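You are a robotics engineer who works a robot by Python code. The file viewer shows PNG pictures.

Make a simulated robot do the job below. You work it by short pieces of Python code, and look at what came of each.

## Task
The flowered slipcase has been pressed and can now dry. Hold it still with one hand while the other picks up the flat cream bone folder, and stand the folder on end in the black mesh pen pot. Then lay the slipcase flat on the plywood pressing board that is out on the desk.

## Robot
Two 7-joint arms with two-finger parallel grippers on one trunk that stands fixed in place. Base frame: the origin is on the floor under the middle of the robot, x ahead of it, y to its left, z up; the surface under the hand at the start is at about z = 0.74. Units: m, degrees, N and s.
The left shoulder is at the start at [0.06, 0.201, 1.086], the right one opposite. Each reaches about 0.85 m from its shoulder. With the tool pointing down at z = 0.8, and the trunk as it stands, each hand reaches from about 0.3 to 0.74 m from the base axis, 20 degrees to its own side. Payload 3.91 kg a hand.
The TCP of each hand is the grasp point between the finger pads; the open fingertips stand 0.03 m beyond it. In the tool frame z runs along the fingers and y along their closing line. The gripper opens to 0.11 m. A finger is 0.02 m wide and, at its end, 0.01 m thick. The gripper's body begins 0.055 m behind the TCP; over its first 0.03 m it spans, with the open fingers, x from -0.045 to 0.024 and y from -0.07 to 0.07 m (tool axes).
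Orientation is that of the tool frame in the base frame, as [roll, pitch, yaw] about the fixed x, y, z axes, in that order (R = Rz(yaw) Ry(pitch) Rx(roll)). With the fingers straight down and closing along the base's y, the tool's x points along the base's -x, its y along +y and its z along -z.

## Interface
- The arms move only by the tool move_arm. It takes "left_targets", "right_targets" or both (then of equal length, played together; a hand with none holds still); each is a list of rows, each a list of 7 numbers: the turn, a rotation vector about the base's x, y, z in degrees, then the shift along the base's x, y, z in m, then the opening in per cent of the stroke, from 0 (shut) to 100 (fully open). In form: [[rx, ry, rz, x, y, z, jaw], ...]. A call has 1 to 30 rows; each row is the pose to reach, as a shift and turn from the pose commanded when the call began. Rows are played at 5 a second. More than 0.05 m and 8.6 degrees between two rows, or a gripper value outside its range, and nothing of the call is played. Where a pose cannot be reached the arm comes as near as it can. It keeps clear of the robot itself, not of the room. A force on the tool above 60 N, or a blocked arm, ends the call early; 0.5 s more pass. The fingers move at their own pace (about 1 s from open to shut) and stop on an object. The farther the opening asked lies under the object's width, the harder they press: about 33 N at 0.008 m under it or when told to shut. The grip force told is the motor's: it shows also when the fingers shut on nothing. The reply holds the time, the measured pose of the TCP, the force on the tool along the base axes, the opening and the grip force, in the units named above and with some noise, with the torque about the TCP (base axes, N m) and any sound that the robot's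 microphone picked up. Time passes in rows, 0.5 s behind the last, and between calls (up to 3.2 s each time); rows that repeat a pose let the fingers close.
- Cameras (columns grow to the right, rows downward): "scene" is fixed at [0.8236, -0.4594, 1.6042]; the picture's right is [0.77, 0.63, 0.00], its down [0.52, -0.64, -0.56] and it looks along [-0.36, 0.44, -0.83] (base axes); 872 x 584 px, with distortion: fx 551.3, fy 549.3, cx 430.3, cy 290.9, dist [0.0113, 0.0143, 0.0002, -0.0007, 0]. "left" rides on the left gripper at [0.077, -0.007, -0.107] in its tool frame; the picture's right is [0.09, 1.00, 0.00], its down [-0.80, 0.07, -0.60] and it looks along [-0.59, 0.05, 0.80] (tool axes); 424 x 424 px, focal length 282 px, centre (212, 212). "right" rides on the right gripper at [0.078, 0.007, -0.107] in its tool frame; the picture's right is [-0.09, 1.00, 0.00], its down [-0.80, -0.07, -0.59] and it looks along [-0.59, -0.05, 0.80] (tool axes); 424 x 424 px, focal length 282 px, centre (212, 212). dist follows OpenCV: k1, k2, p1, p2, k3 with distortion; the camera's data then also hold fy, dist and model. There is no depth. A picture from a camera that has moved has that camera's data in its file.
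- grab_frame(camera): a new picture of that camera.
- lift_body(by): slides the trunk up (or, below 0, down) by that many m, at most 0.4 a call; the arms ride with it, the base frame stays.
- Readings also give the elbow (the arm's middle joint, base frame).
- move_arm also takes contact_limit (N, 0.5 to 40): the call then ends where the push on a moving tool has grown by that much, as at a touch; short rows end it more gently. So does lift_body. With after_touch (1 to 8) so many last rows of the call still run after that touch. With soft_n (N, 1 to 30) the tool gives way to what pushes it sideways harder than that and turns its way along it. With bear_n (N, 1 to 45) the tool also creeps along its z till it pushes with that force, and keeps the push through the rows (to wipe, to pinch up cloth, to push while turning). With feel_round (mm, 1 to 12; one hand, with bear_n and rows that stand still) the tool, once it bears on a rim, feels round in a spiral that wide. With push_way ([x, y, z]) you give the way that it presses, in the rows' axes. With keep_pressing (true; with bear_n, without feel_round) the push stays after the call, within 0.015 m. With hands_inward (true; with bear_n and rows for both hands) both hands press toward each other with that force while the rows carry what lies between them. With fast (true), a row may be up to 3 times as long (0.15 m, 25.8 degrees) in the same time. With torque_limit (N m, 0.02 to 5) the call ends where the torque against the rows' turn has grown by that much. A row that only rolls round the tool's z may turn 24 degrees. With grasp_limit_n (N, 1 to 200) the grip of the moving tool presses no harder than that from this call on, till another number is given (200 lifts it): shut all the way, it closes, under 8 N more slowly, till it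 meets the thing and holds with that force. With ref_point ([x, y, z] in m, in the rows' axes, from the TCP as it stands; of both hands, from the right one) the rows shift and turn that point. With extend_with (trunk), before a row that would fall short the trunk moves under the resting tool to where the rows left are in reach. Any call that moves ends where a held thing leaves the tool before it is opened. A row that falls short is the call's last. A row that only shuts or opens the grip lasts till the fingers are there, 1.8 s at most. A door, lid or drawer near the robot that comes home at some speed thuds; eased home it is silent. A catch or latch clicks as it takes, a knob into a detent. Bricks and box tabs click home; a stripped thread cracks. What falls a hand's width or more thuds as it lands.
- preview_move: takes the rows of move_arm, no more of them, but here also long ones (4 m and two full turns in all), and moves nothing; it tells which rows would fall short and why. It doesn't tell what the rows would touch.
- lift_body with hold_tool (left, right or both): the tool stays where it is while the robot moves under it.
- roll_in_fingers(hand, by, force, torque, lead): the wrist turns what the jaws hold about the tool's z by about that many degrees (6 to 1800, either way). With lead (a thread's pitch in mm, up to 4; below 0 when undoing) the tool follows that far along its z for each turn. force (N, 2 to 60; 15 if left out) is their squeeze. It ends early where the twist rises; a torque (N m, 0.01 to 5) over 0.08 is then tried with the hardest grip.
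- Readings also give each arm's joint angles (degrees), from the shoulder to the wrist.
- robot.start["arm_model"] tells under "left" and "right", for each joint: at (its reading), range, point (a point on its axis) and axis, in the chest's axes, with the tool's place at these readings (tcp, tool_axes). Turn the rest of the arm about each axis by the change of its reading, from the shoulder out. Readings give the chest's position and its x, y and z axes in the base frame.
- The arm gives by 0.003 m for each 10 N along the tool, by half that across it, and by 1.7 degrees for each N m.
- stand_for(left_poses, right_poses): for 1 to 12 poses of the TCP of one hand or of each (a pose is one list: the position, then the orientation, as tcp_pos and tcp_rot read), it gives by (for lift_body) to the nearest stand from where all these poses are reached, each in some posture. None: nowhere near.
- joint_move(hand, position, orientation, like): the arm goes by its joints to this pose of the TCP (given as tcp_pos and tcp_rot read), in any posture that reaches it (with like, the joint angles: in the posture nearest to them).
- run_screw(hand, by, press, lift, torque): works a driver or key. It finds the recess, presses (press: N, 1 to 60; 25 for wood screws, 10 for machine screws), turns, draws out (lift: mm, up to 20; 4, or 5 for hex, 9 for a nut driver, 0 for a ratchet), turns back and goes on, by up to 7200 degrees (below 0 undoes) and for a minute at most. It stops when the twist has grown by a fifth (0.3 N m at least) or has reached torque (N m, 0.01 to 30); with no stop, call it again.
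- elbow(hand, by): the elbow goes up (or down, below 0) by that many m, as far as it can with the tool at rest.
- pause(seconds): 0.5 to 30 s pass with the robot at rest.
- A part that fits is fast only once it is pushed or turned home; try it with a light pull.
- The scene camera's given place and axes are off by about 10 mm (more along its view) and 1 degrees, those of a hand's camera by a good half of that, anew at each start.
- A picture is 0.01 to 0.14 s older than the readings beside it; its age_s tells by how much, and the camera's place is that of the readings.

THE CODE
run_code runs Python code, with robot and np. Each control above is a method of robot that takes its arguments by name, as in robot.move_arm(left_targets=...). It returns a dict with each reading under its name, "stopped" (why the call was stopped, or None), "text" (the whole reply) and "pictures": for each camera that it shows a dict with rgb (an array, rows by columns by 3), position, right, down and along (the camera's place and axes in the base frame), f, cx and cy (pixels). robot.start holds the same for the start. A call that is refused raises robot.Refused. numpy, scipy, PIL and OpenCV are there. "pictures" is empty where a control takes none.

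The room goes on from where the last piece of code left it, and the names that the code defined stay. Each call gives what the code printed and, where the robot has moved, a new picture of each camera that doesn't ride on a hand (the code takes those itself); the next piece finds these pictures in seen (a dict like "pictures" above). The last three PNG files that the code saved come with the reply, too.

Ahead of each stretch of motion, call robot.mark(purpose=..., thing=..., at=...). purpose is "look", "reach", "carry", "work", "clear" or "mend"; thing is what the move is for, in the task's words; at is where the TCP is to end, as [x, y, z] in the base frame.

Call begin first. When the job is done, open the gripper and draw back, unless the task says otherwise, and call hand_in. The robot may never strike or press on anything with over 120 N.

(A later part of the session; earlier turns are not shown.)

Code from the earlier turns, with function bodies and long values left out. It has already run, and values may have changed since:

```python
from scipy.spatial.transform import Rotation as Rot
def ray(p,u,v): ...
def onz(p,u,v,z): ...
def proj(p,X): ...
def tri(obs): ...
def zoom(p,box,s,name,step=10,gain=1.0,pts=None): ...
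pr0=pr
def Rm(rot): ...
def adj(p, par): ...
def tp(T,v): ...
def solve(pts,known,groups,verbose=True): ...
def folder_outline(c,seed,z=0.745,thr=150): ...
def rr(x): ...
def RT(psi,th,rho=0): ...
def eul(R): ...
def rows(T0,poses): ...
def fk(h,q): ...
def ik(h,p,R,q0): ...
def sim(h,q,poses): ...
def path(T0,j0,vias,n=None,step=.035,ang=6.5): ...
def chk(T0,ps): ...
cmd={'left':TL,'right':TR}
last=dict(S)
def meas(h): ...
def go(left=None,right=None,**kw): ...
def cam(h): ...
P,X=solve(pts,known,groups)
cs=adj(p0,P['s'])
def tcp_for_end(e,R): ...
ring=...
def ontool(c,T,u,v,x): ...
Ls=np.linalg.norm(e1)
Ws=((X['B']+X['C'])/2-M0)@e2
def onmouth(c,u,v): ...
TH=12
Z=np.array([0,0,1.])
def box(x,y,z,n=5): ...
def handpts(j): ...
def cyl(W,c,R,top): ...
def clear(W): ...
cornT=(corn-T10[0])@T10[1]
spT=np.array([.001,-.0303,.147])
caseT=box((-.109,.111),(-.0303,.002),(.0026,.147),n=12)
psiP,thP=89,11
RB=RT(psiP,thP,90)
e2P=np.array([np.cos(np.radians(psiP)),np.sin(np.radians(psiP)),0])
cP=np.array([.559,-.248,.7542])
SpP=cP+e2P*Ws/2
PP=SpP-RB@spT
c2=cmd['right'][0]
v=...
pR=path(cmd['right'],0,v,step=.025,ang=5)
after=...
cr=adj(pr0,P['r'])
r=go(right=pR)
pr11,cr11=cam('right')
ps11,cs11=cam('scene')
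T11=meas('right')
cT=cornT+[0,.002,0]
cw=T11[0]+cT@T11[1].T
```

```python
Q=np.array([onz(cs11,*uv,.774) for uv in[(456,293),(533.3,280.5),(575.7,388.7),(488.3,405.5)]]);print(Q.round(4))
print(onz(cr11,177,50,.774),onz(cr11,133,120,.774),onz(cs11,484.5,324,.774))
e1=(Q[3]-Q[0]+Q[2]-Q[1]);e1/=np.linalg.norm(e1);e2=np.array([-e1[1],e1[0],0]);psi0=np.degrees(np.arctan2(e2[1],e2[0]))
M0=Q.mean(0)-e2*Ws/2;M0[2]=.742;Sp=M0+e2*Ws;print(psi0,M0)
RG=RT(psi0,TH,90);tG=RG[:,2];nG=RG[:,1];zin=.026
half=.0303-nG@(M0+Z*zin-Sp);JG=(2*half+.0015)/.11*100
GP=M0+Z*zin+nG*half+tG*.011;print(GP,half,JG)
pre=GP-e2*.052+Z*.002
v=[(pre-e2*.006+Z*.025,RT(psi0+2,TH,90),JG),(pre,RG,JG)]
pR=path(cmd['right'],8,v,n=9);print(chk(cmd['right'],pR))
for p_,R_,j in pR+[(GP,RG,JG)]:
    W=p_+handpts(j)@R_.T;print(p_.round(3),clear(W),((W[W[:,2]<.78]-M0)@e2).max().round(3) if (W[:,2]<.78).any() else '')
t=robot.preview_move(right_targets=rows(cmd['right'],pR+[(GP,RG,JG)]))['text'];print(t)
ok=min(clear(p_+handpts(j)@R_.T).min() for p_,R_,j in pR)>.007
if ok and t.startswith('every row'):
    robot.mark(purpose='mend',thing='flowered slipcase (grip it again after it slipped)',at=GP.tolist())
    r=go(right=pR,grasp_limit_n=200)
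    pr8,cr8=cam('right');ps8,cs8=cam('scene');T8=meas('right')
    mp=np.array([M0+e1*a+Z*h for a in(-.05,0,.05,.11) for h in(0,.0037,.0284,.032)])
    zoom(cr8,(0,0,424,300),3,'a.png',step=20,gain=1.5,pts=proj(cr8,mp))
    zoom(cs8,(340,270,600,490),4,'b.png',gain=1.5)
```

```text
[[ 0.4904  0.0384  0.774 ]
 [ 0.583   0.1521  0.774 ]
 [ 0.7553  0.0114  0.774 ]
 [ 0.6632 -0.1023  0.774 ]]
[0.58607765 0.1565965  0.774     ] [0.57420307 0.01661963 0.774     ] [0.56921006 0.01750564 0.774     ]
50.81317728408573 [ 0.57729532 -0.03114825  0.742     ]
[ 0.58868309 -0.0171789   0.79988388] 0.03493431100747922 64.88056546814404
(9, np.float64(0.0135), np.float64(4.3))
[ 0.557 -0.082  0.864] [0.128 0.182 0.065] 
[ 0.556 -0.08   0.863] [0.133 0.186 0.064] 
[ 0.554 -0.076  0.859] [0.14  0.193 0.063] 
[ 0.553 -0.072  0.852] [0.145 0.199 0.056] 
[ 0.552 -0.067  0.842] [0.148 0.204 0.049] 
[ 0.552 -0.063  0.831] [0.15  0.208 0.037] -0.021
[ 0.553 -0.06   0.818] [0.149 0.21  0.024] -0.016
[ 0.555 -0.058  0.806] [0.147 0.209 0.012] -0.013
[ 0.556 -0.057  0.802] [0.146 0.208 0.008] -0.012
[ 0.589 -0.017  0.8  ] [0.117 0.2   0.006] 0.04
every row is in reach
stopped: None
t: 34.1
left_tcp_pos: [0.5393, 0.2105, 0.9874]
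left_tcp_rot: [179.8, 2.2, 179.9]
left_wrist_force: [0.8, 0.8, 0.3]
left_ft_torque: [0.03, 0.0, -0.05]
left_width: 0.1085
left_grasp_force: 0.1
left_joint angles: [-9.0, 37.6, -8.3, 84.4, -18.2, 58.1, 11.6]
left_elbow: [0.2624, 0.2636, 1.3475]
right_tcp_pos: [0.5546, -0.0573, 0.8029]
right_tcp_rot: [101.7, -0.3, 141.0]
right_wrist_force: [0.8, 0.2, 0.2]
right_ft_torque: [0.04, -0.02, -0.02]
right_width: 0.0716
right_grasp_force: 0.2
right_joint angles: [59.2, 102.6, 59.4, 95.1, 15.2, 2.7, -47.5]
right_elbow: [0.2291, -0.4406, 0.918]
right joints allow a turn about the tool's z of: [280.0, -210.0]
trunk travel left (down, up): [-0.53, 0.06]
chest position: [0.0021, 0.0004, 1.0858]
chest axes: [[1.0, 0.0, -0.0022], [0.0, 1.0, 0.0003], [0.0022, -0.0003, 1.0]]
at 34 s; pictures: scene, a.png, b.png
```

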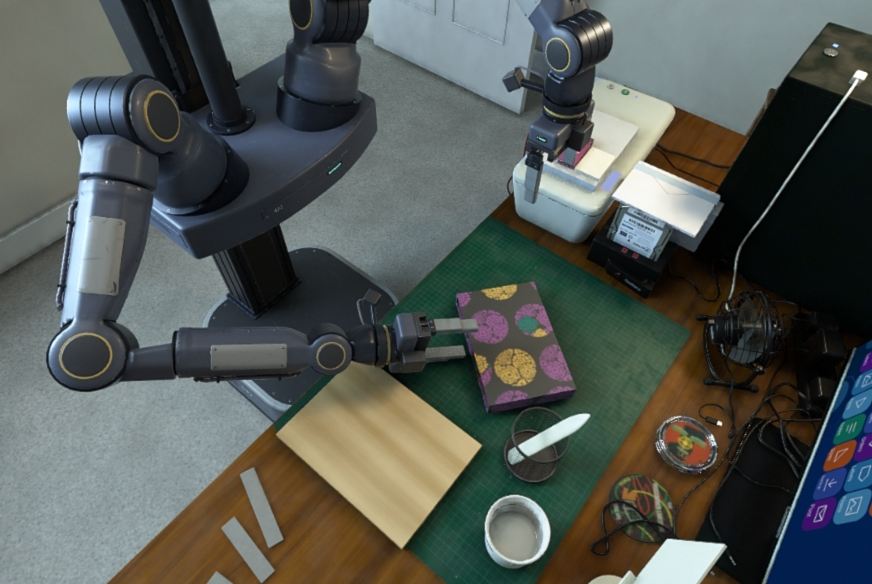

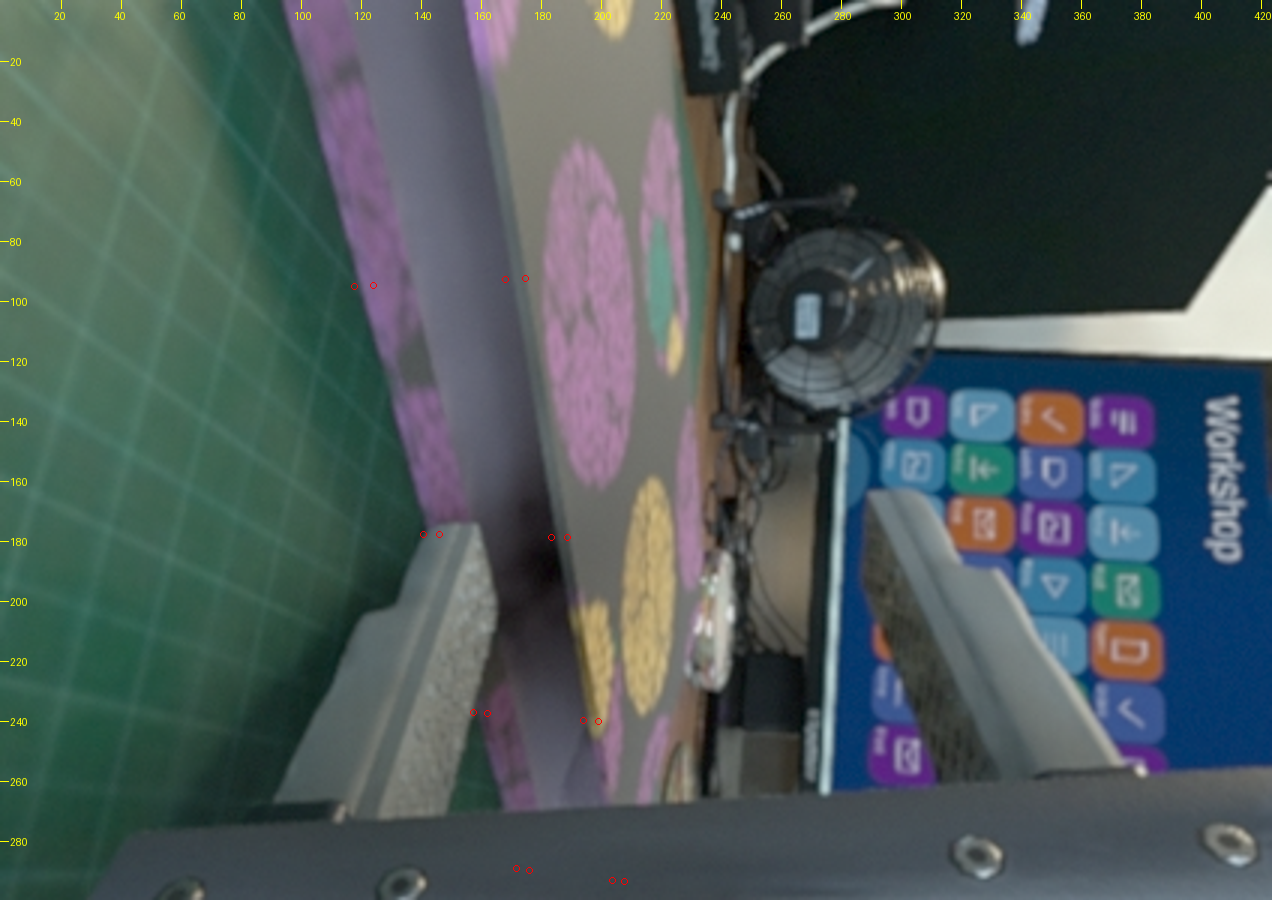

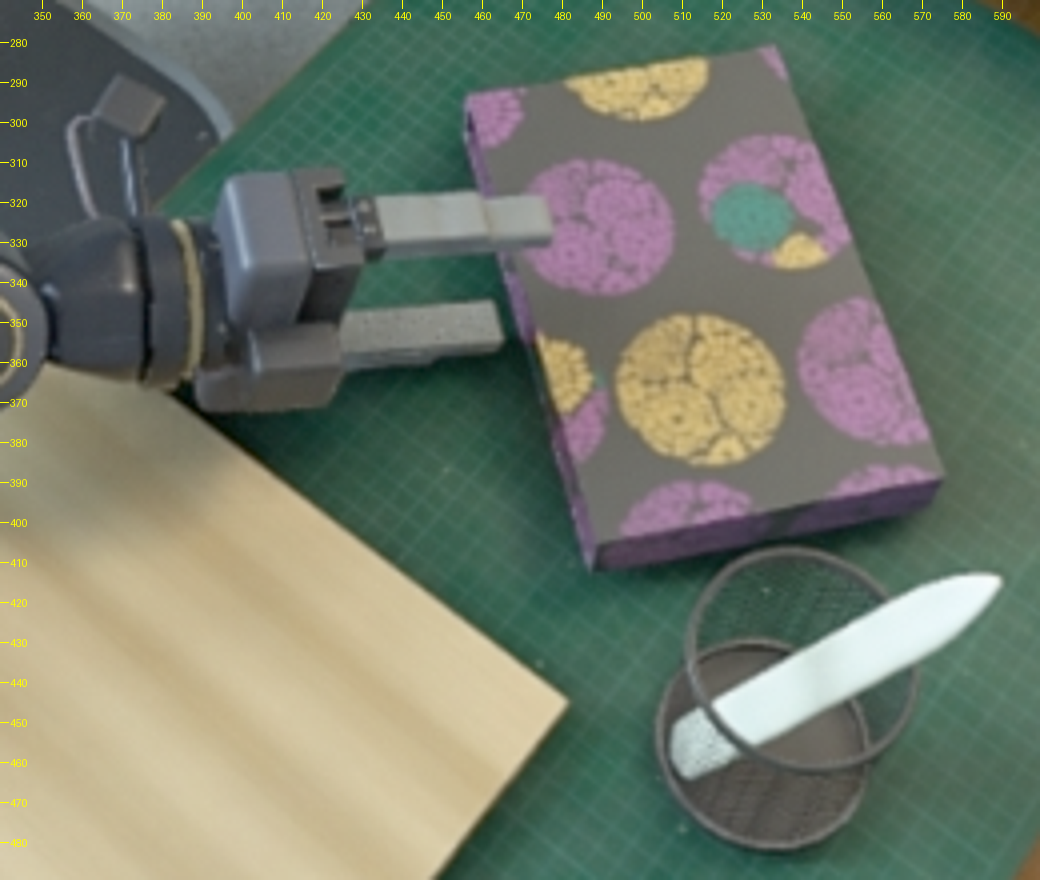

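```python
GPc=GP+np.array([.001,0,.0003])
pR=path(cmd['right'],JG,[(GPc,RG,JG)],n=7)
js=[58,48,38,28,18,8,0,0]
pR+=[(GPc+Z*.001*min(1,(i+1)/7),RG,j) for i,j in enumerate(js)]
r=go(right=pR)
pr10,cr10=cam('right');ps10,cs10=cam('scene');T10=meas('right')
Rt=Rot.from_rotvec(-e1*np.radians(TH)).as_matrix()
corn0=np.array([M0+e1*a*Ls/2+e2*b*Ws+Z*h for h in(.032,0) for a,b in((-1,0),(-1,1),(1,1),(1,0))])
corn=Sp+(corn0-Sp)@Rt.T
cornT=(corn-T10[0])@T10[1];print(cornT.round(4))
zoom(cr10,(0,0,424,300),3,'a.png',step=20,gain=1.5,pts=proj(cr10,corn))
zoom(cs10,(340,270,600,490),4,'b.png',gain=1.5,pts=proj(cs10,corn))
```

```text
stopped: None
t: 39.0
left_tcp_pos: [0.5394, 0.2107, 0.9874]
left_tcp_rot: [179.8, 2.2, 179.9]
left_wrist_force: [0.1, -0.3, -0.7]
left_ft_torque: [-0.03, -0.04, -0.02]
left_width: 0.1085
left_grasp_force: 0.0
left_joint angles: [-9.0, 37.6, -8.3, 84.5, -18.2, 58.1, 11.6]
left_elbow: [0.2643, 0.2629, 1.3515]
right_tcp_pos: [0.5901, -0.0168, 0.802]
right_tcp_rot: [102.2, -0.1, 141.0]
right_wrist_force: [0.1, 0.6, 0.0]
right_ft_torque: [-0.07, -0.01, 0.0]
right_width: 0.002
right_grasp_force: 33.4
right_joint angles: [50.7, 105.4, 61.8, 88.1, 15.5, 0.8, -46.3]
right_elbow: [0.2645, -0.4071, 0.9155]
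right joints allow a turn about the tool's z of: [280.0, -300.0]
trunk travel left (down, up): [-0.53, 0.06]
chest position: [0.0023, 0.0005, 1.0858]
chest axes: [[1.0, 0.0, -0.0024], [0.0, 1.0, 0.0002], [0.0024, -0.0002, 1.0]]
[[ 0.1108 -0.0008 -0.0091]
 [ 0.1102 -0.0003  0.1355]
 [-0.1095 -0.      0.1347]
 [-0.109  -0.0005 -0.0099]
 [ 0.1107 -0.0328 -0.009 ]
 [ 0.1102 -0.0323  0.1356]
 [-0.1095 -0.032   0.1349]
 [-0.109  -0.0325 -0.0098]]
at 39 s; pictures: scene, a.png, b.png
```

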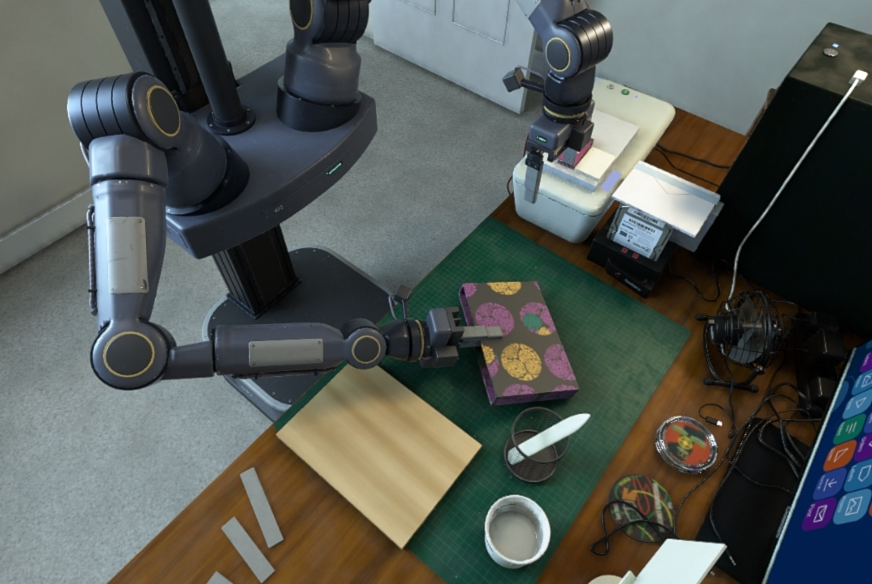

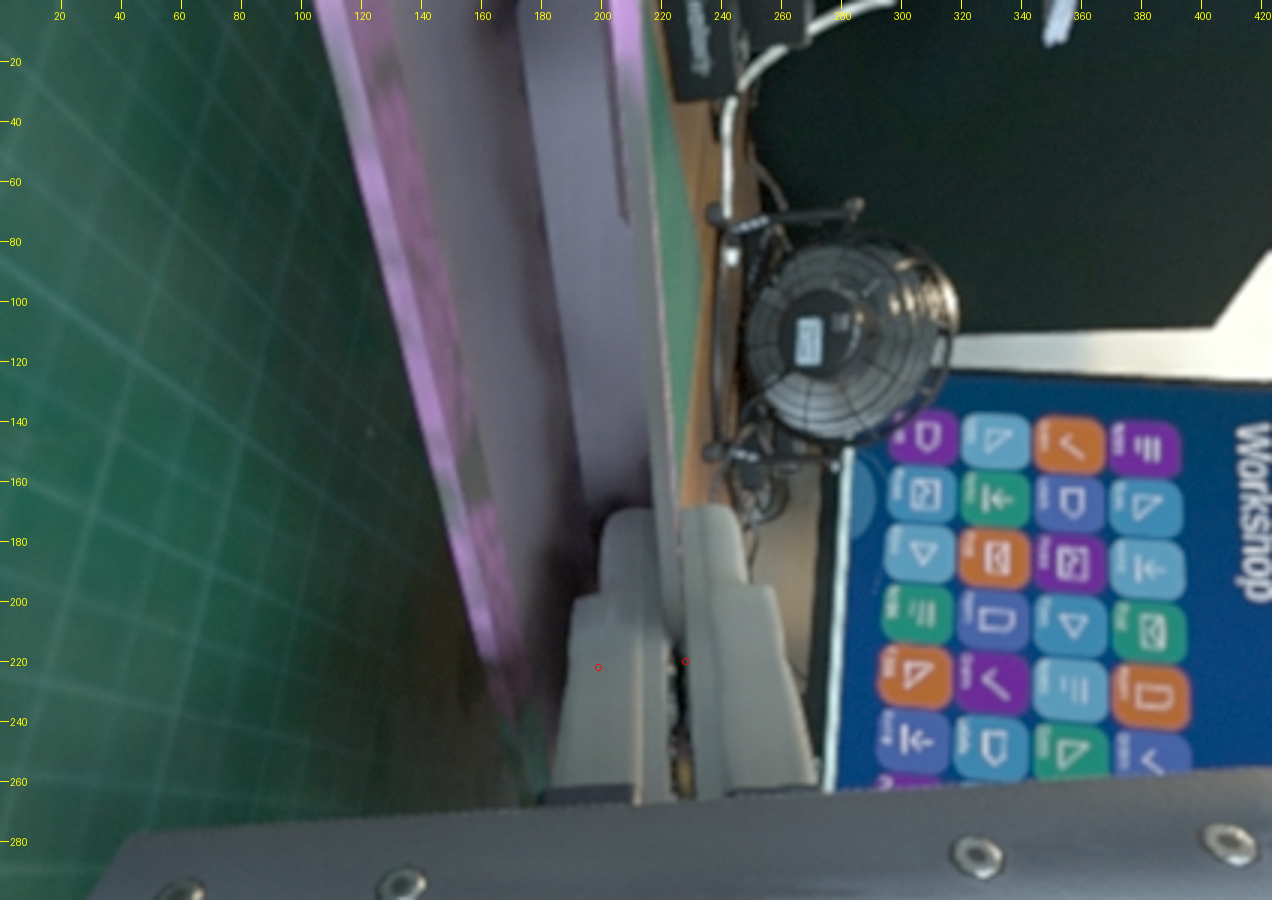

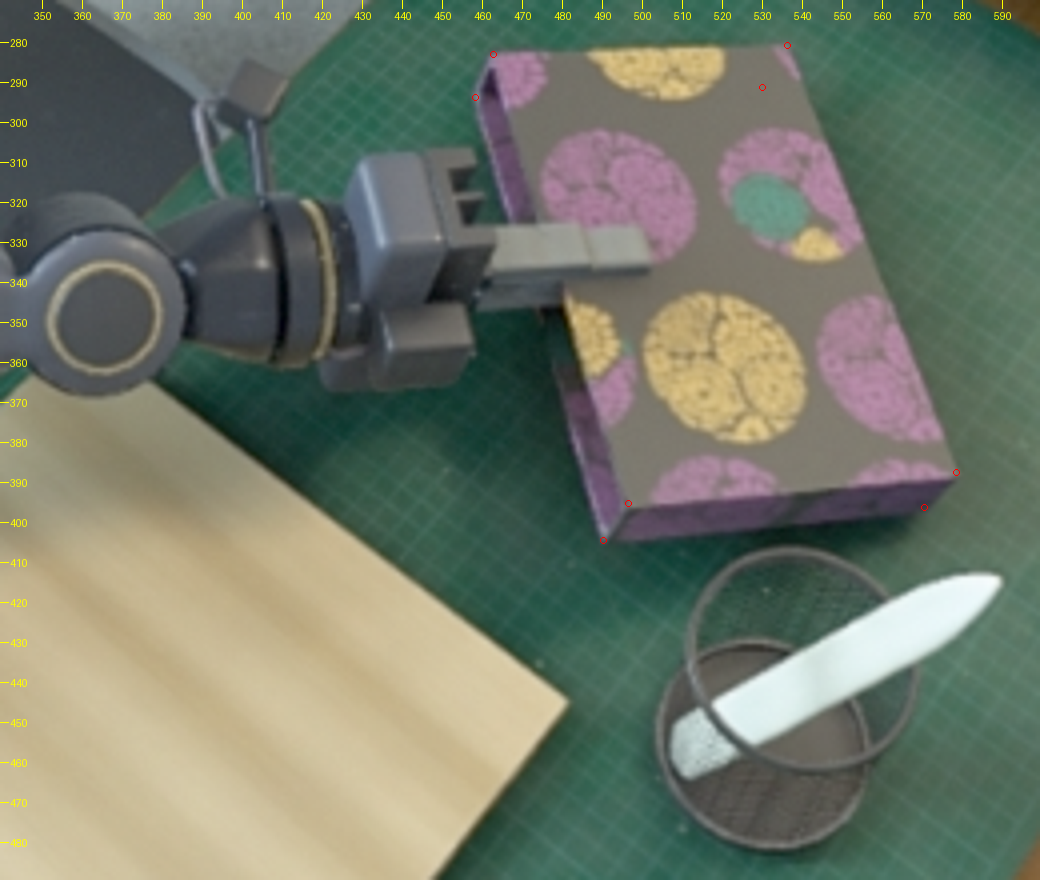

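```python
spT=np.array([.0005,-.0303,.135]);PP=SpP-RB@spT
robot.mark(purpose='carry',thing='flowered slipcase, onto the plywood pressing board',at=PP.tolist())
c2=cmd['right'][0]
pR=path(cmd['right'],0,[(c2+[-.004,0,.018],RT(psi0+1.5,9,90),0)],n=6)
r=go(right=pR)
pr11,cr11=cam('right');ps11,cs11=cam('scene');T11=meas('right')
cT=cornT+[0,.002,0];cw=T11[0]+cT@T11[1].T;print(cw.round(4))
zoom(cr11,(0,0,424,300),3,'a.png',step=20,gain=1.5,pts=proj(cr11,cw))
zoom(cs11,(340,260,600,480),4,'b.png',gain=1.5,pts=proj(cs11,cw))
```

```text
stopped: None
t: 40.5
left_tcp_pos: [0.5394, 0.2107, 0.9874]
left_tcp_rot: [179.8, 2.2, 179.9]
left_wrist_force: [0.0, 0.7, 0.4]
left_ft_torque: [0.02, 0.0, -0.01]
left_width: 0.1085
left_grasp_force: 0.1
left_joint angles: [-9.0, 37.6, -8.3, 84.5, -18.2, 58.1, 11.6]
left_elbow: [0.2643, 0.2629, 1.3515]
right_tcp_pos: [0.585, -0.0172, 0.8202]
right_tcp_rot: [99.1, -0.1, 142.4]
right_wrist_force: [-0.6, 0.4, -1.8]
right_ft_torque: [-0.04, 0.1, -0.02]
right_width: 0.002
right_grasp_force: 33.0
right_joint angles: [51.6, 105.1, 62.8, 89.3, 15.1, 3.4, -46.4]
right_elbow: [0.2594, -0.4146, 0.9163]
right joints allow a turn about the tool's z of: [270.0, -210.0]
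trunk travel left (down, up): [-0.53, 0.06]
chest position: [0.0023, 0.0005, 1.0858]
chest axes: [[1.0, 0.0, -0.0024], [0.0, 1.0, 0.0002], [0.0024, -0.0002, 1.0]]
[[ 0.4919  0.0434  0.8231]
 [ 0.5795  0.1563  0.8007]
 [ 0.7531  0.0217  0.8006]
 [ 0.6655 -0.0912  0.823 ]
 [ 0.4889  0.0395  0.7914]
 [ 0.5764  0.1524  0.7691]
 [ 0.75    0.0178  0.769 ]
 [ 0.6625 -0.0951  0.7914]]
at 41 s; pictures: scene, a.png, b.png
```

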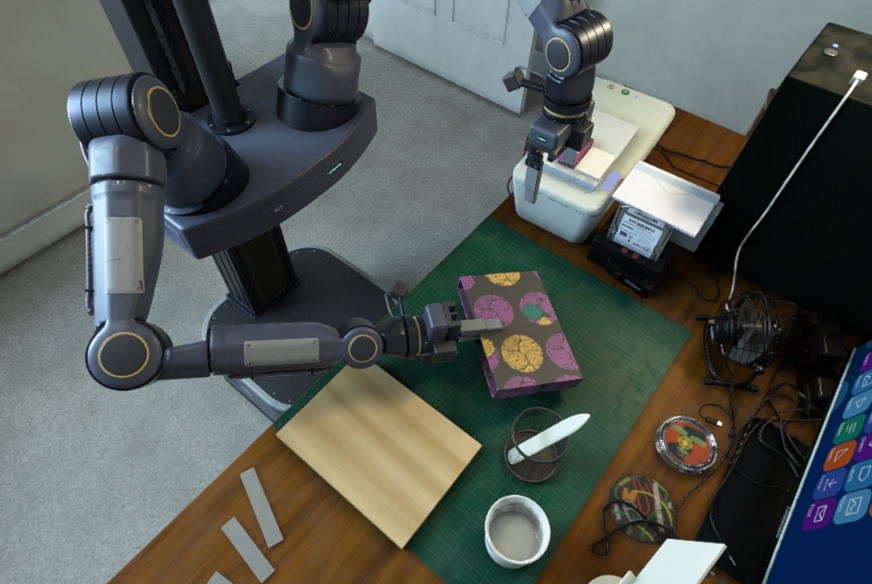

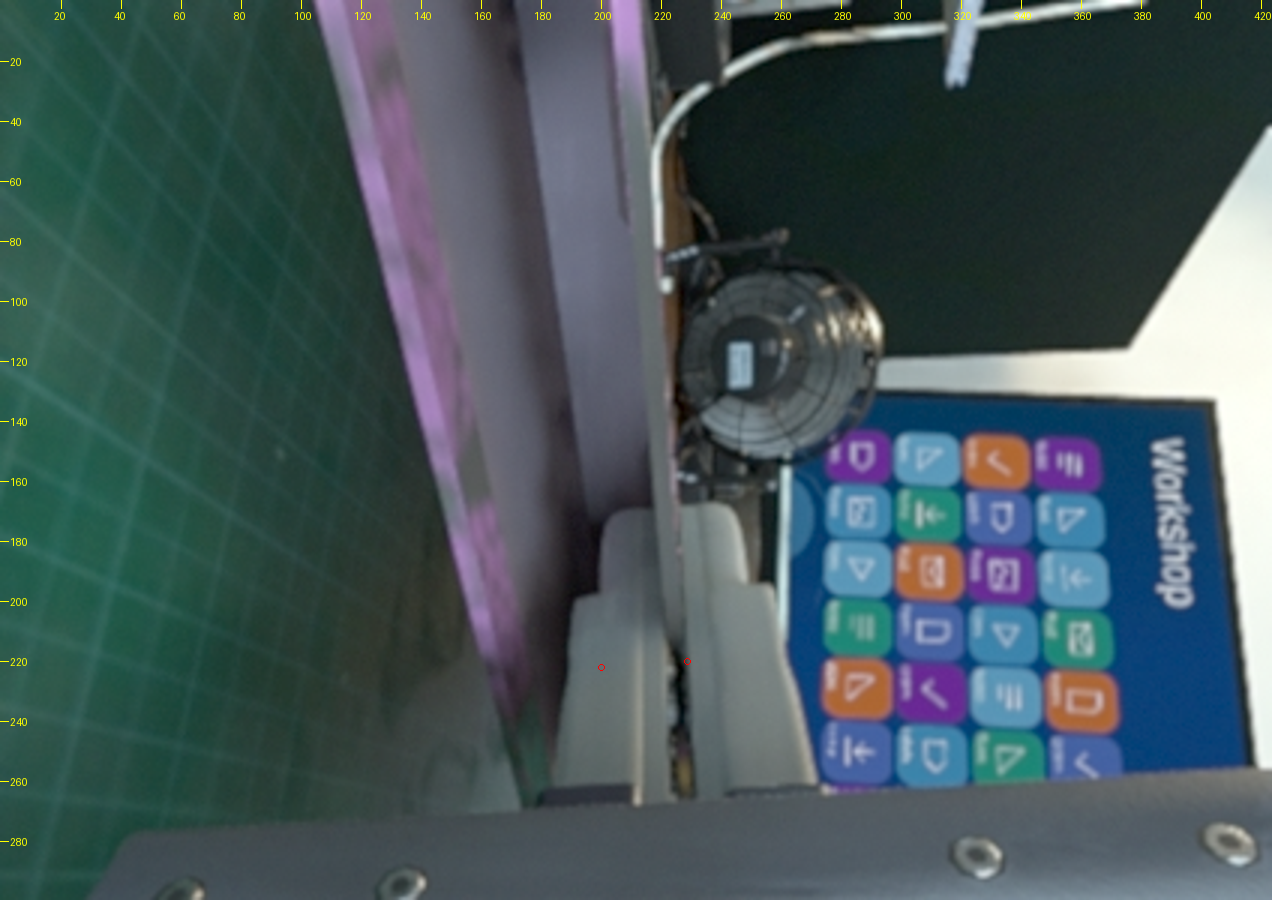

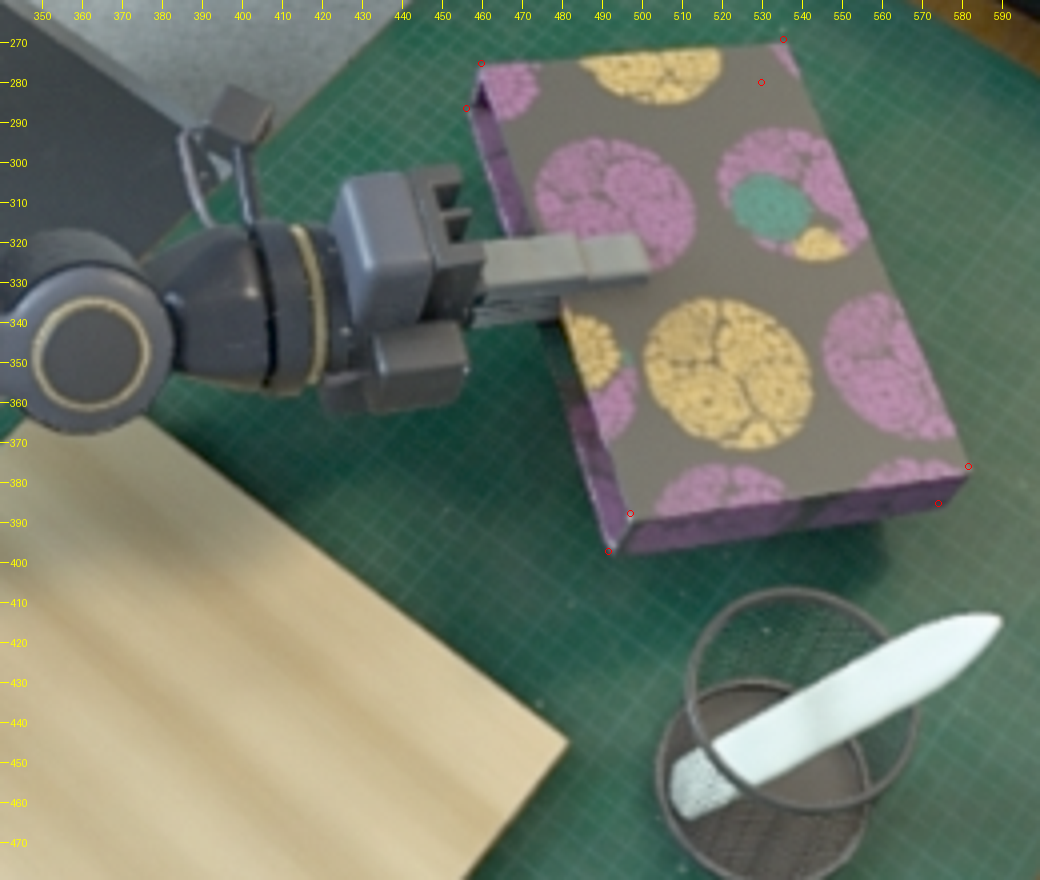

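```python
print(PP)
v=[(np.array([.548,-.095,.833]),RT(69,8,90),0),(np.array([.548,-.23,.833]),RT(85,9,90),0),(PP+Z*.007,RB,0)]
pR=path(cmd['right'],0,v,step=.02,ang=3.5);print(chk(cmd['right'],pR))
caseT=box((-.11,.111),(-.032,.002),(-.01,.136),n=12)
cl_=[(clear(p_+handpts(j)@R_.T),clear(p_+caseT@R_.T)) for p_,R_,j in pR]
cl_=np.array(cl_);print(cl_.min(0))
t=robot.preview_move(right_targets=rows(cmd['right'],pR+[(PP,RB,0)]))['text'];print(t)
if t.startswith('every row') and cl_[:,:,:2].min()>.025 and cl_.min()>.003:
    r=go(right=pR)
    pr12,cr12=cam('right');ps12,cs12=cam('scene');T12=meas('right')
    cw=T12[0]+cT@T12[1].T;print(cw.round(4))
    zoom(cr12,(0,0,424,300),3,'a.png',step=20,gain=1.5,pts=proj(cr12,cw))
    zoom(cs12,(240,320,520,584),4,'b.png',gain=1.3,pts=proj(cs12,cw))
```

```text
[ 0.55854994 -0.3024335   0.80970252]
(19, np.float64(0.0198), np.float64(3.5))
[[0.12  0.159 0.025]
 [0.043 0.082 0.005]]
every row is in reach
stopped: None
t: 44.6
left_tcp_pos: [0.5403, 0.2101, 0.9877]
left_tcp_rot: [179.8, 2.2, 179.9]
left_wrist_force: [-0.1, -0.2, -0.4]
left_ft_torque: [0.03, -0.04, -0.01]
left_width: 0.1085
left_grasp_force: 0.2
left_joint angles: [-9.0, 37.6, -8.3, 84.5, -18.2, 58.0, 11.6]
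left_elbow: [0.2643, 0.2629, 1.3515]
right_tcp_pos: [0.5576, -0.3036, 0.8163]
right_tcp_rot: [100.9, 0.0, 178.9]
right_wrist_force: [-0.3, -0.2, -0.3]
right_ft_torque: [-0.06, 0.0, -0.03]
right_width: 0.002
right_grasp_force: 33.4
right_joint angles: [47.4, 88.2, 41.9, 34.2, 6.4, 95.5, -31.6]
right_elbow: [0.2865, -0.439, 1.0092]
right joints allow a turn about the tool's z of: [210.0, -150.0]
trunk travel left (down, up): [-0.53, 0.06]
chest position: [0.0026, -0.0001, 1.0857]
chest axes: [[1.0, 0.0, -0.0026], [0.0, 1.0, 0.0008], [0.0026, -0.0008, 1.0]]
[[ 0.4467 -0.3102  0.8192]
 [ 0.4499 -0.1681  0.7924]
 [ 0.6696 -0.173   0.7928]
 [ 0.6664 -0.3151  0.8196]
 [ 0.4466 -0.3161  0.7878]
 [ 0.4499 -0.174   0.7609]
 [ 0.6695 -0.179   0.7613]
 [ 0.6663 -0.321   0.7882]]
at 45 s; pictures: scene, a.png, b.png
```

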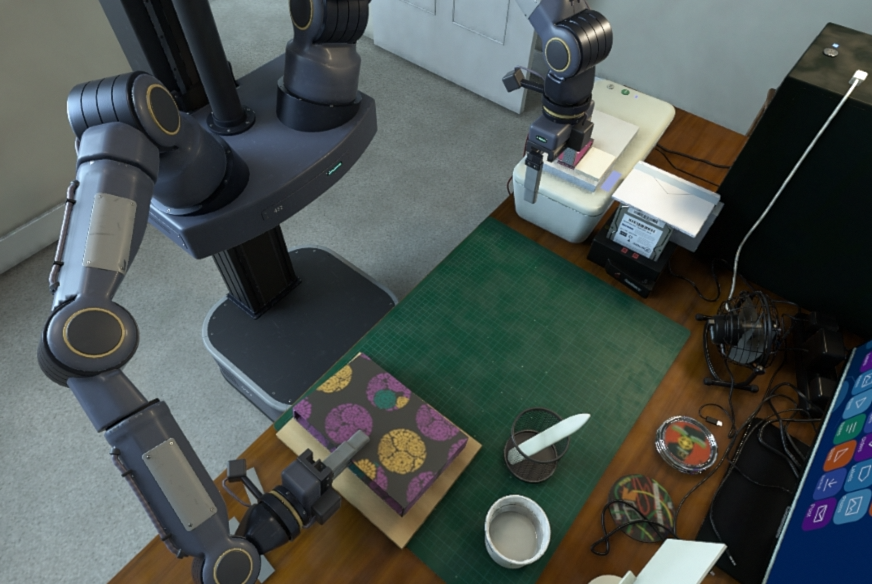

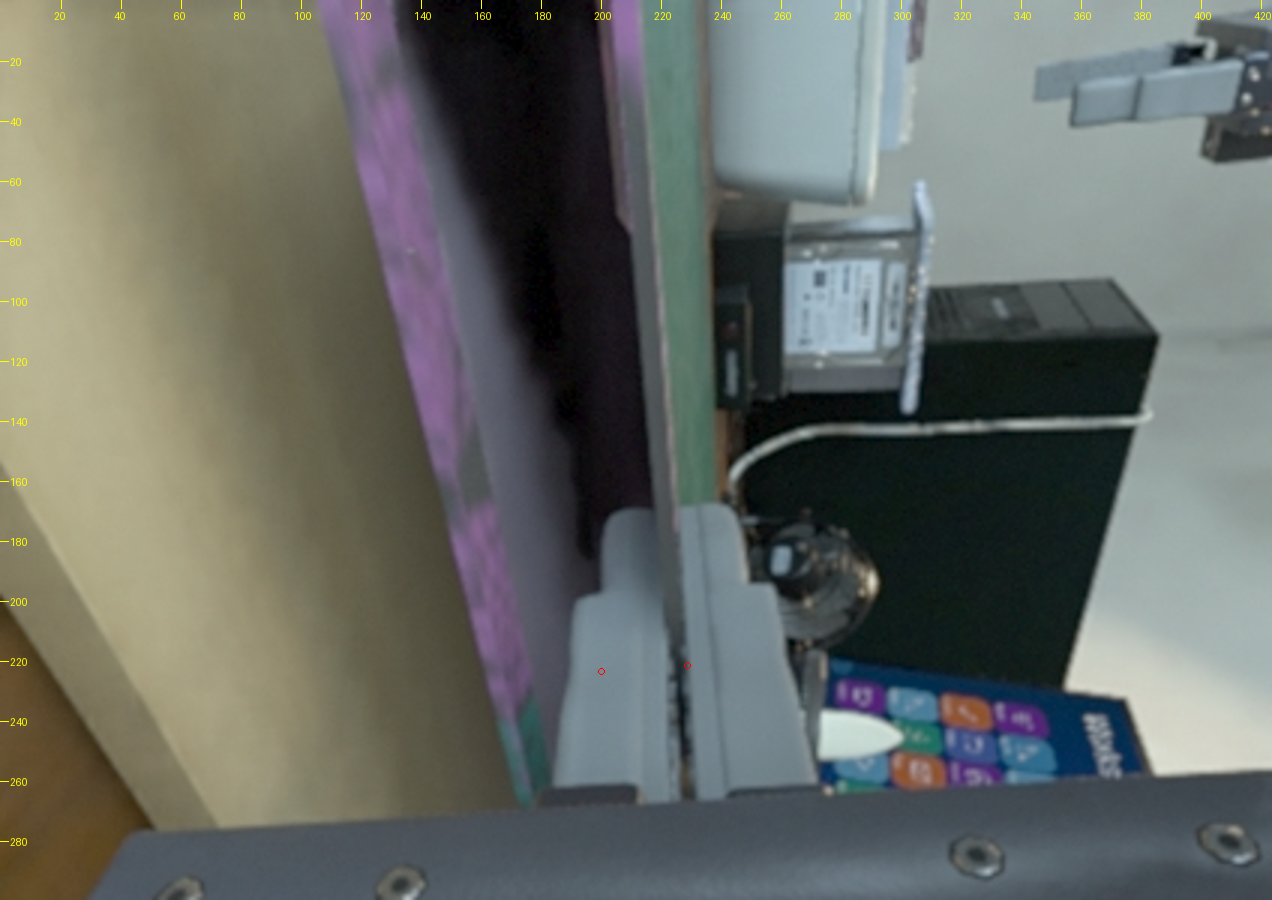

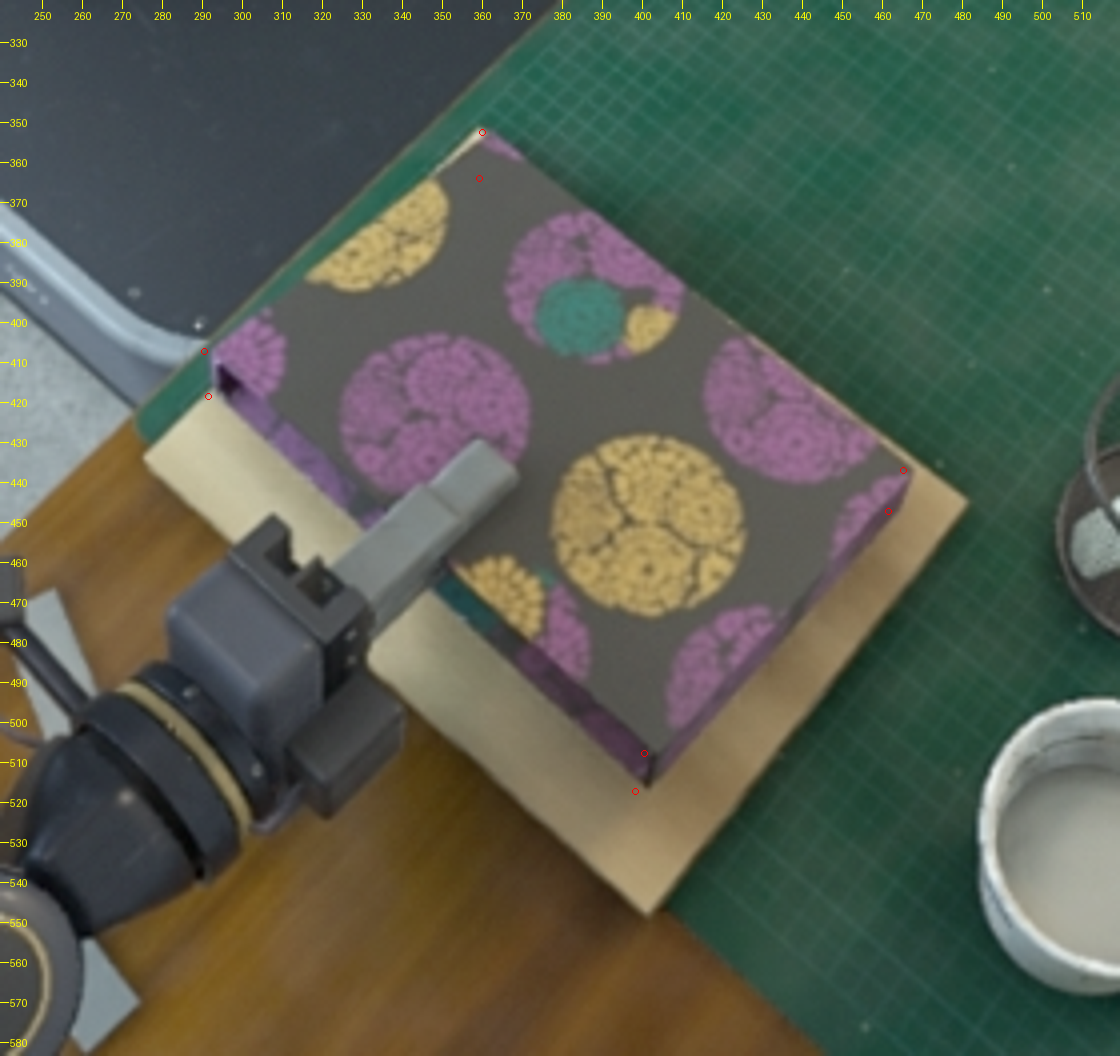

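```python
PPc=PP+[0,-.001,.0004]
pR=[(PPc+Z*d,RB,0) for d in(.004,.0015,0)]+[(PPc,RB,j) for j in(13,24,34,44,52,60)]
r=go(right=pR)
pr13,cr13=cam('right');ps13,cs13=cam('scene');T13=meas('right')
zoom(cr13,(0,0,424,300),3,'a.png',step=20,gain=1.8)
zoom(cs13,(240,320,520,584),4,'b.png',gain=1.3)
```

```text
stopped: None
t: 47.1
left_tcp_pos: [0.5402, 0.2101, 0.9878]
left_tcp_rot: [179.8, 2.2, 179.9]
left_wrist_force: [-0.5, -0.2, 0.5]
left_mean force: [0.0, -0.04, 0.0]
left_ft_torque: [0.0, 0.0, 0.0]
left_width: 0.1085
left_grasp_force: 0.0
left_joint angles: [-9.0, 37.6, -8.3, 84.5, -18.2, 58.1, 11.6]
left_elbow: [0.2643, 0.2629, 1.3515]
right_tcp_pos: [0.5585, -0.304, 0.811]
right_tcp_rot: [100.9, 0.0, 178.9]
right_wrist_force: [0.9, -0.7, 0.8]
right_mean force: [0.17, -0.16, -0.42]
right_ft_torque: [-0.02, -0.02, -0.02]
right_width: 0.0664
right_grasp_force: 0.0
right_joint angles: [47.0, 89.3, 41.7, 32.3, 6.3, 96.3, -32.0]
right_elbow: [0.2887, -0.4378, 1.0048]
right joints allow a turn about the tool's z of: [210.0, -150.0]
trunk travel left (down, up): [-0.53, 0.06]
chest position: [0.0024, -0.0001, 1.0858]
chest axes: [[1.0, 0.0, -0.0025], [0.0, 1.0, 0.0007], [0.0025, -0.0007, 1.0]]
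at 47 s; pictures: scene, a.png, b.png
```

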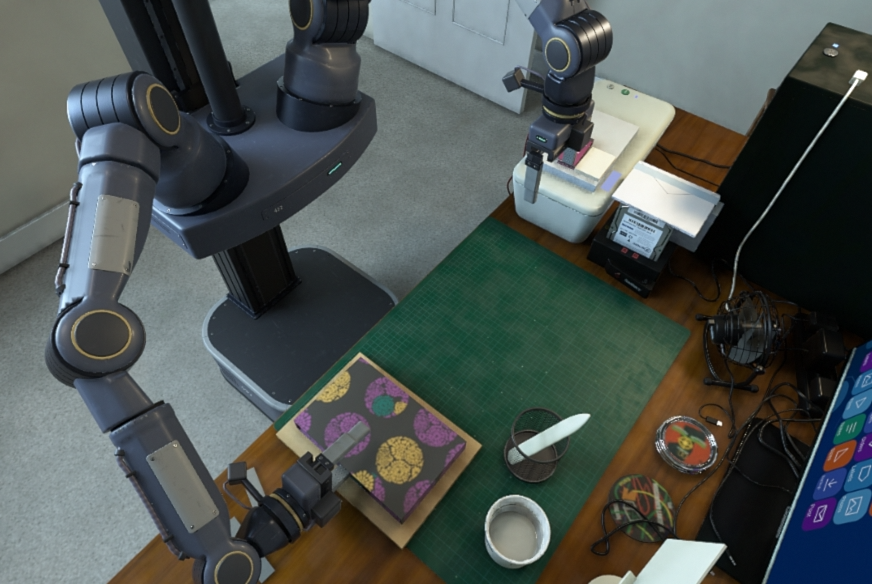

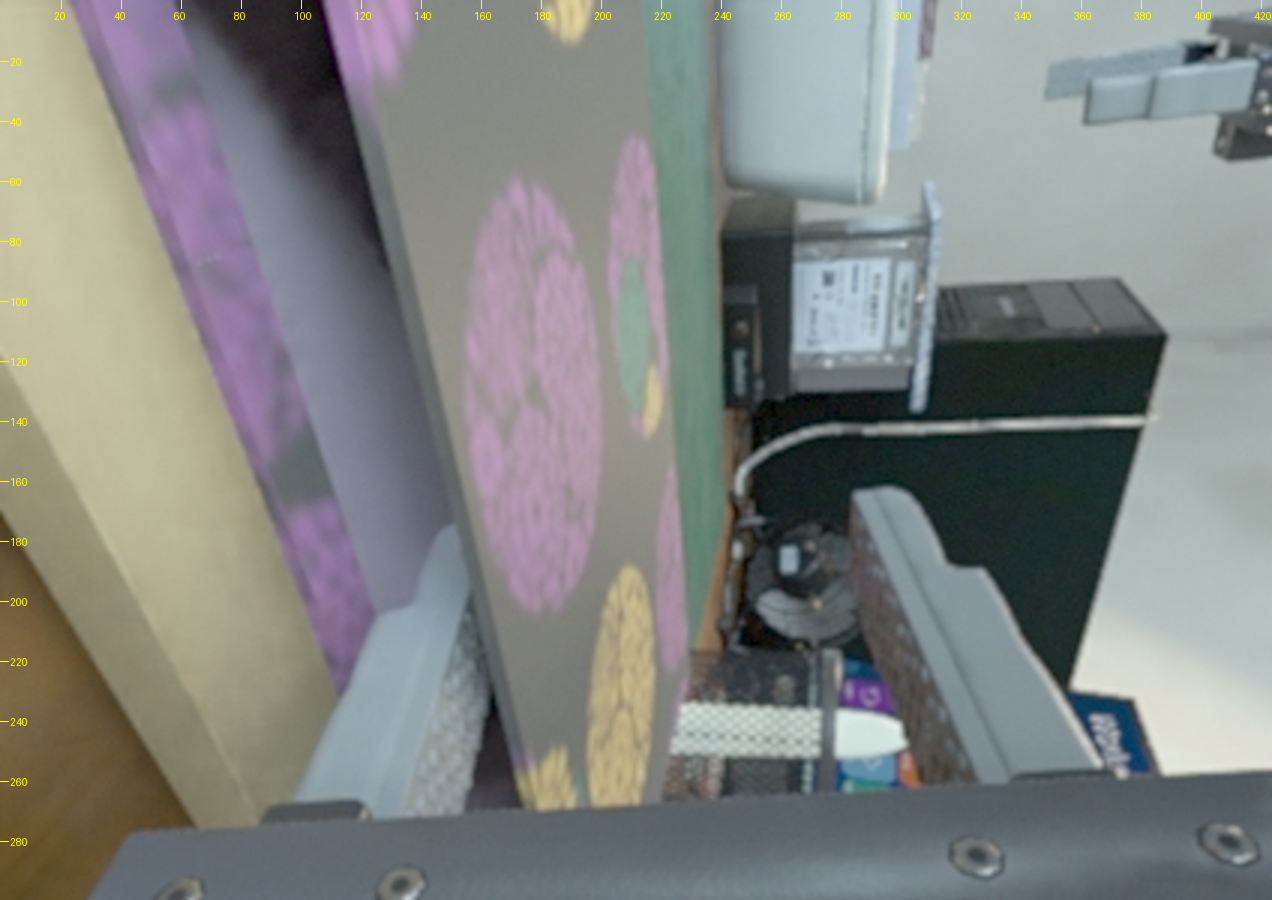

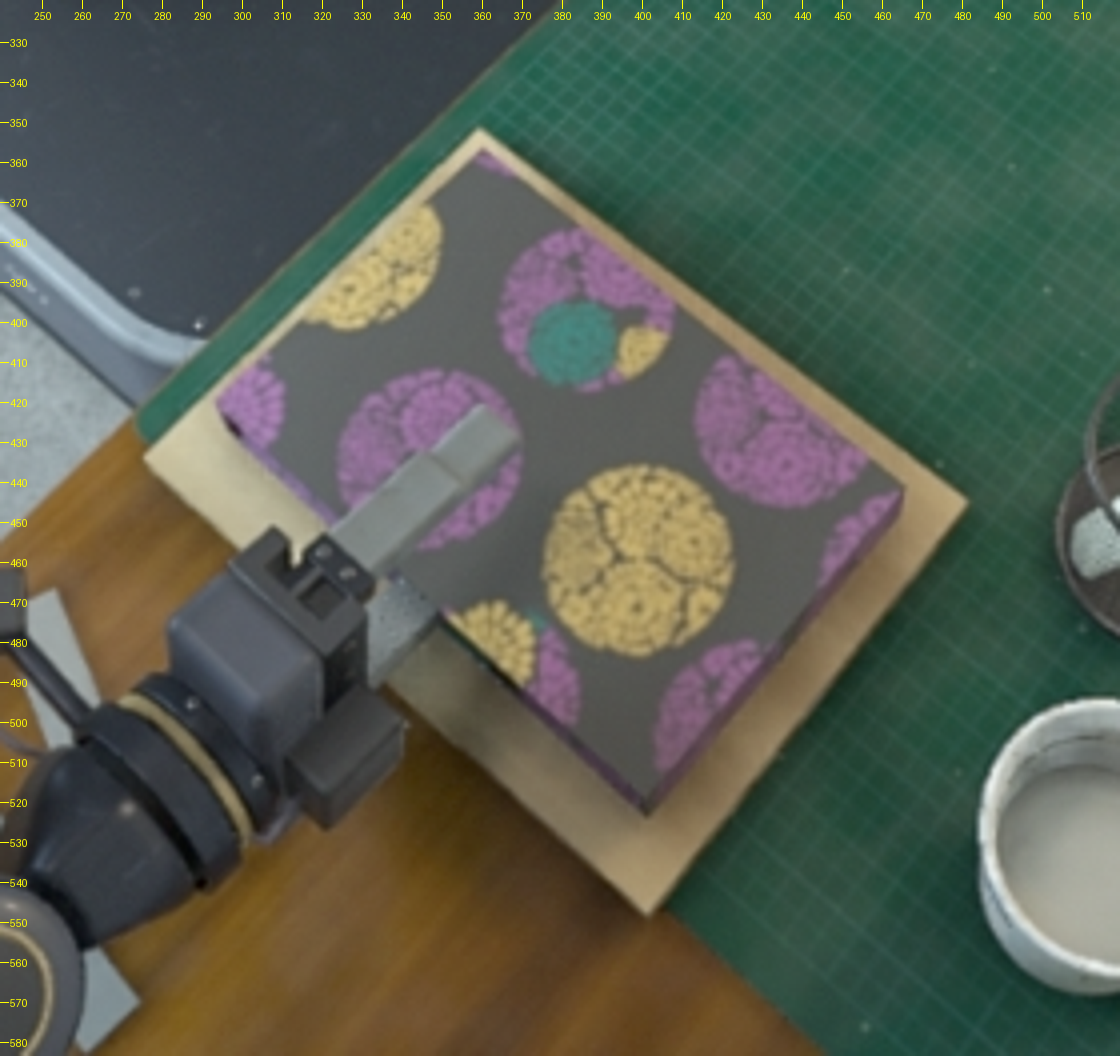

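```python
print('ceiling',ontool(cr13,T13,159,213,.0095),'pad',ontool(cr13,T13,149.5,213,.0095),'floor lip',ontool(cr13,T13,111,217,.0095))
endP=PP+[-.085,-.06,.16]
v=[(PPc+[-.012,-.028,.003],RT(84,thP,90),60),(PPc+[-.028,-.058,.008],RT(78,thP,90),60),(PP+[-.052,-.072,.06],RT(72,15,90),75),(endP,RT(64,24,90),100)]
pR=path(cmd['right'],60,v,step=.022,ang=2.5);print(chk(cmd['right'],pR))
for p_,R_,j in pR:
    W=p_+box((-.01,.01),(-j*.00055-.011,-j*.00055),(.03,.03),n=2)@R_.T
    print(p_.round(3),round(j),'tip depth',(W[:,1].max()+.321).round(4),'z',(W[:,2].min()-.7542).round(4),(W[:,2].max()-.7542).round(4),clear(p_+handpts(j)@R_.T))
t=robot.preview_move(right_targets=rows(cmd['right'],pR))['text'];print(t)
if t.startswith('every row'):
    robot.mark(purpose='clear',thing='flowered slipcase',at=endP.tolist())
    r=go(right=pR)
    pr14,cr14=cam('right');ps14,cs14=cam('scene');pl14,cl14=cam('left')
    zoom(cr14,(0,0,424,300),3,'a.png',step=20,gain=1.5)
    zoom(cs14,(240,320,620,584),4,'b.png',gain=1.3)
```

```text
ceiling [ 0.0095 -0.0313 -0.005 ] pad [ 0.0095 -0.0359 -0.0045] floor lip [ 0.0095 -0.0539 -0.0055]
(16, np.float64(0.0224), np.float64(2.5))
[ 0.558 -0.306  0.81 ] 60 tip depth 0.0387 z 0.0072 0.018 [0.199 0.178 0.007]
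[ 0.555 -0.312  0.811] 60 tip depth 0.0321 z 0.0078 0.0186 [0.205 0.185 0.008]
[ 0.55  -0.323  0.812] 60 tip depth 0.0216 z 0.009 0.0198 [0.214 0.196 0.009]
[ 0.544 -0.336  0.814] 60 tip depth 0.0093 z 0.0105 0.0213 [0.227 0.204 0.011]
[ 0.538 -0.349  0.815] 60 tip depth -0.0037 z 0.012 0.0228 [0.239 0.212 0.012]
[ 0.532 -0.36   0.817] 60 tip depth -0.0141 z 0.0143 0.0251 [0.251 0.221 0.014]
[ 0.525 -0.366  0.825] 62 tip depth -0.0208 z 0.0209 0.0317 [0.26  0.23  0.021]
[ 0.517 -0.371  0.843] 67 tip depth -0.0274 z 0.0353 0.0461 [0.27  0.241 0.041]
[ 0.509 -0.374  0.864] 73 tip depth -0.0321 z 0.0522 0.0629 [0.28  0.254 0.064]
[ 0.502 -0.374  0.882] 78 tip depth -0.0341 z 0.0674 0.078 [0.288 0.262 0.08 ]
[ 0.495 -0.374  0.9  ] 83 tip depth -0.0355 z 0.083 0.0934 [0.296 0.271 0.095]
[ 0.488 -0.372  0.919] 88 tip depth -0.0362 z 0.0992 0.1096 [0.305 0.281 0.111]
[ 0.482 -0.37   0.939] 93 tip depth -0.0359 z 0.1161 0.1264 [0.314 0.29  0.128]
[ 0.477 -0.366  0.956] 97 tip depth -0.0345 z 0.1308 0.141 [0.321 0.299 0.143]
[ 0.474 -0.363  0.966] 99 tip depth -0.0331 z 0.1399 0.15 [0.326 0.304 0.152]
[ 0.474 -0.362  0.97 ] 100 tip depth -0.0325 z 0.143 0.1531 [0.327 0.306 0.155]
every row is in reach
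stopped: None
t: 50.8
left_tcp_pos: [0.5402, 0.2099, 0.9878]
left_tcp_rot: [179.8, 2.2, 179.8]
left_wrist_force: [-0.1, 0.7, 0.0]
left_ft_torque: [-0.02, -0.04, -0.03]
left_width: 0.1085
left_grasp_force: 0.0
left_joint angles: [-9.0, 37.7, -8.3, 84.3, -18.1, 58.2, 11.6]
left_elbow: [0.2642, 0.2631, 1.3491]
right_tcp_pos: [0.4721, -0.3627, 0.9695]
right_tcp_rot: [113.9, -0.1, 153.9]
right_wrist_force: [0.2, 0.5, 0.3]
right_ft_torque: [-0.02, -0.03, -0.01]
right_width: 0.1092
right_grasp_force: 0.1
right_joint angles: [75.1, 47.4, 48.9, 88.5, 16.9, 60.8, -24.2]
right_elbow: [0.1255, -0.5037, 1.2168]
right joints allow a turn about the tool's z of: [220.0, -200.0]
trunk travel left (down, up): [-0.53, 0.06]
chest position: [0.0017, -0.0003, 1.0855]
chest axes: [[1.0, 0.0, -0.0019], [0.0, 1.0, 0.0009], [0.0019, -0.0009, 1.0]]
at 51 s; pictures: scene, a.png, b.png
```

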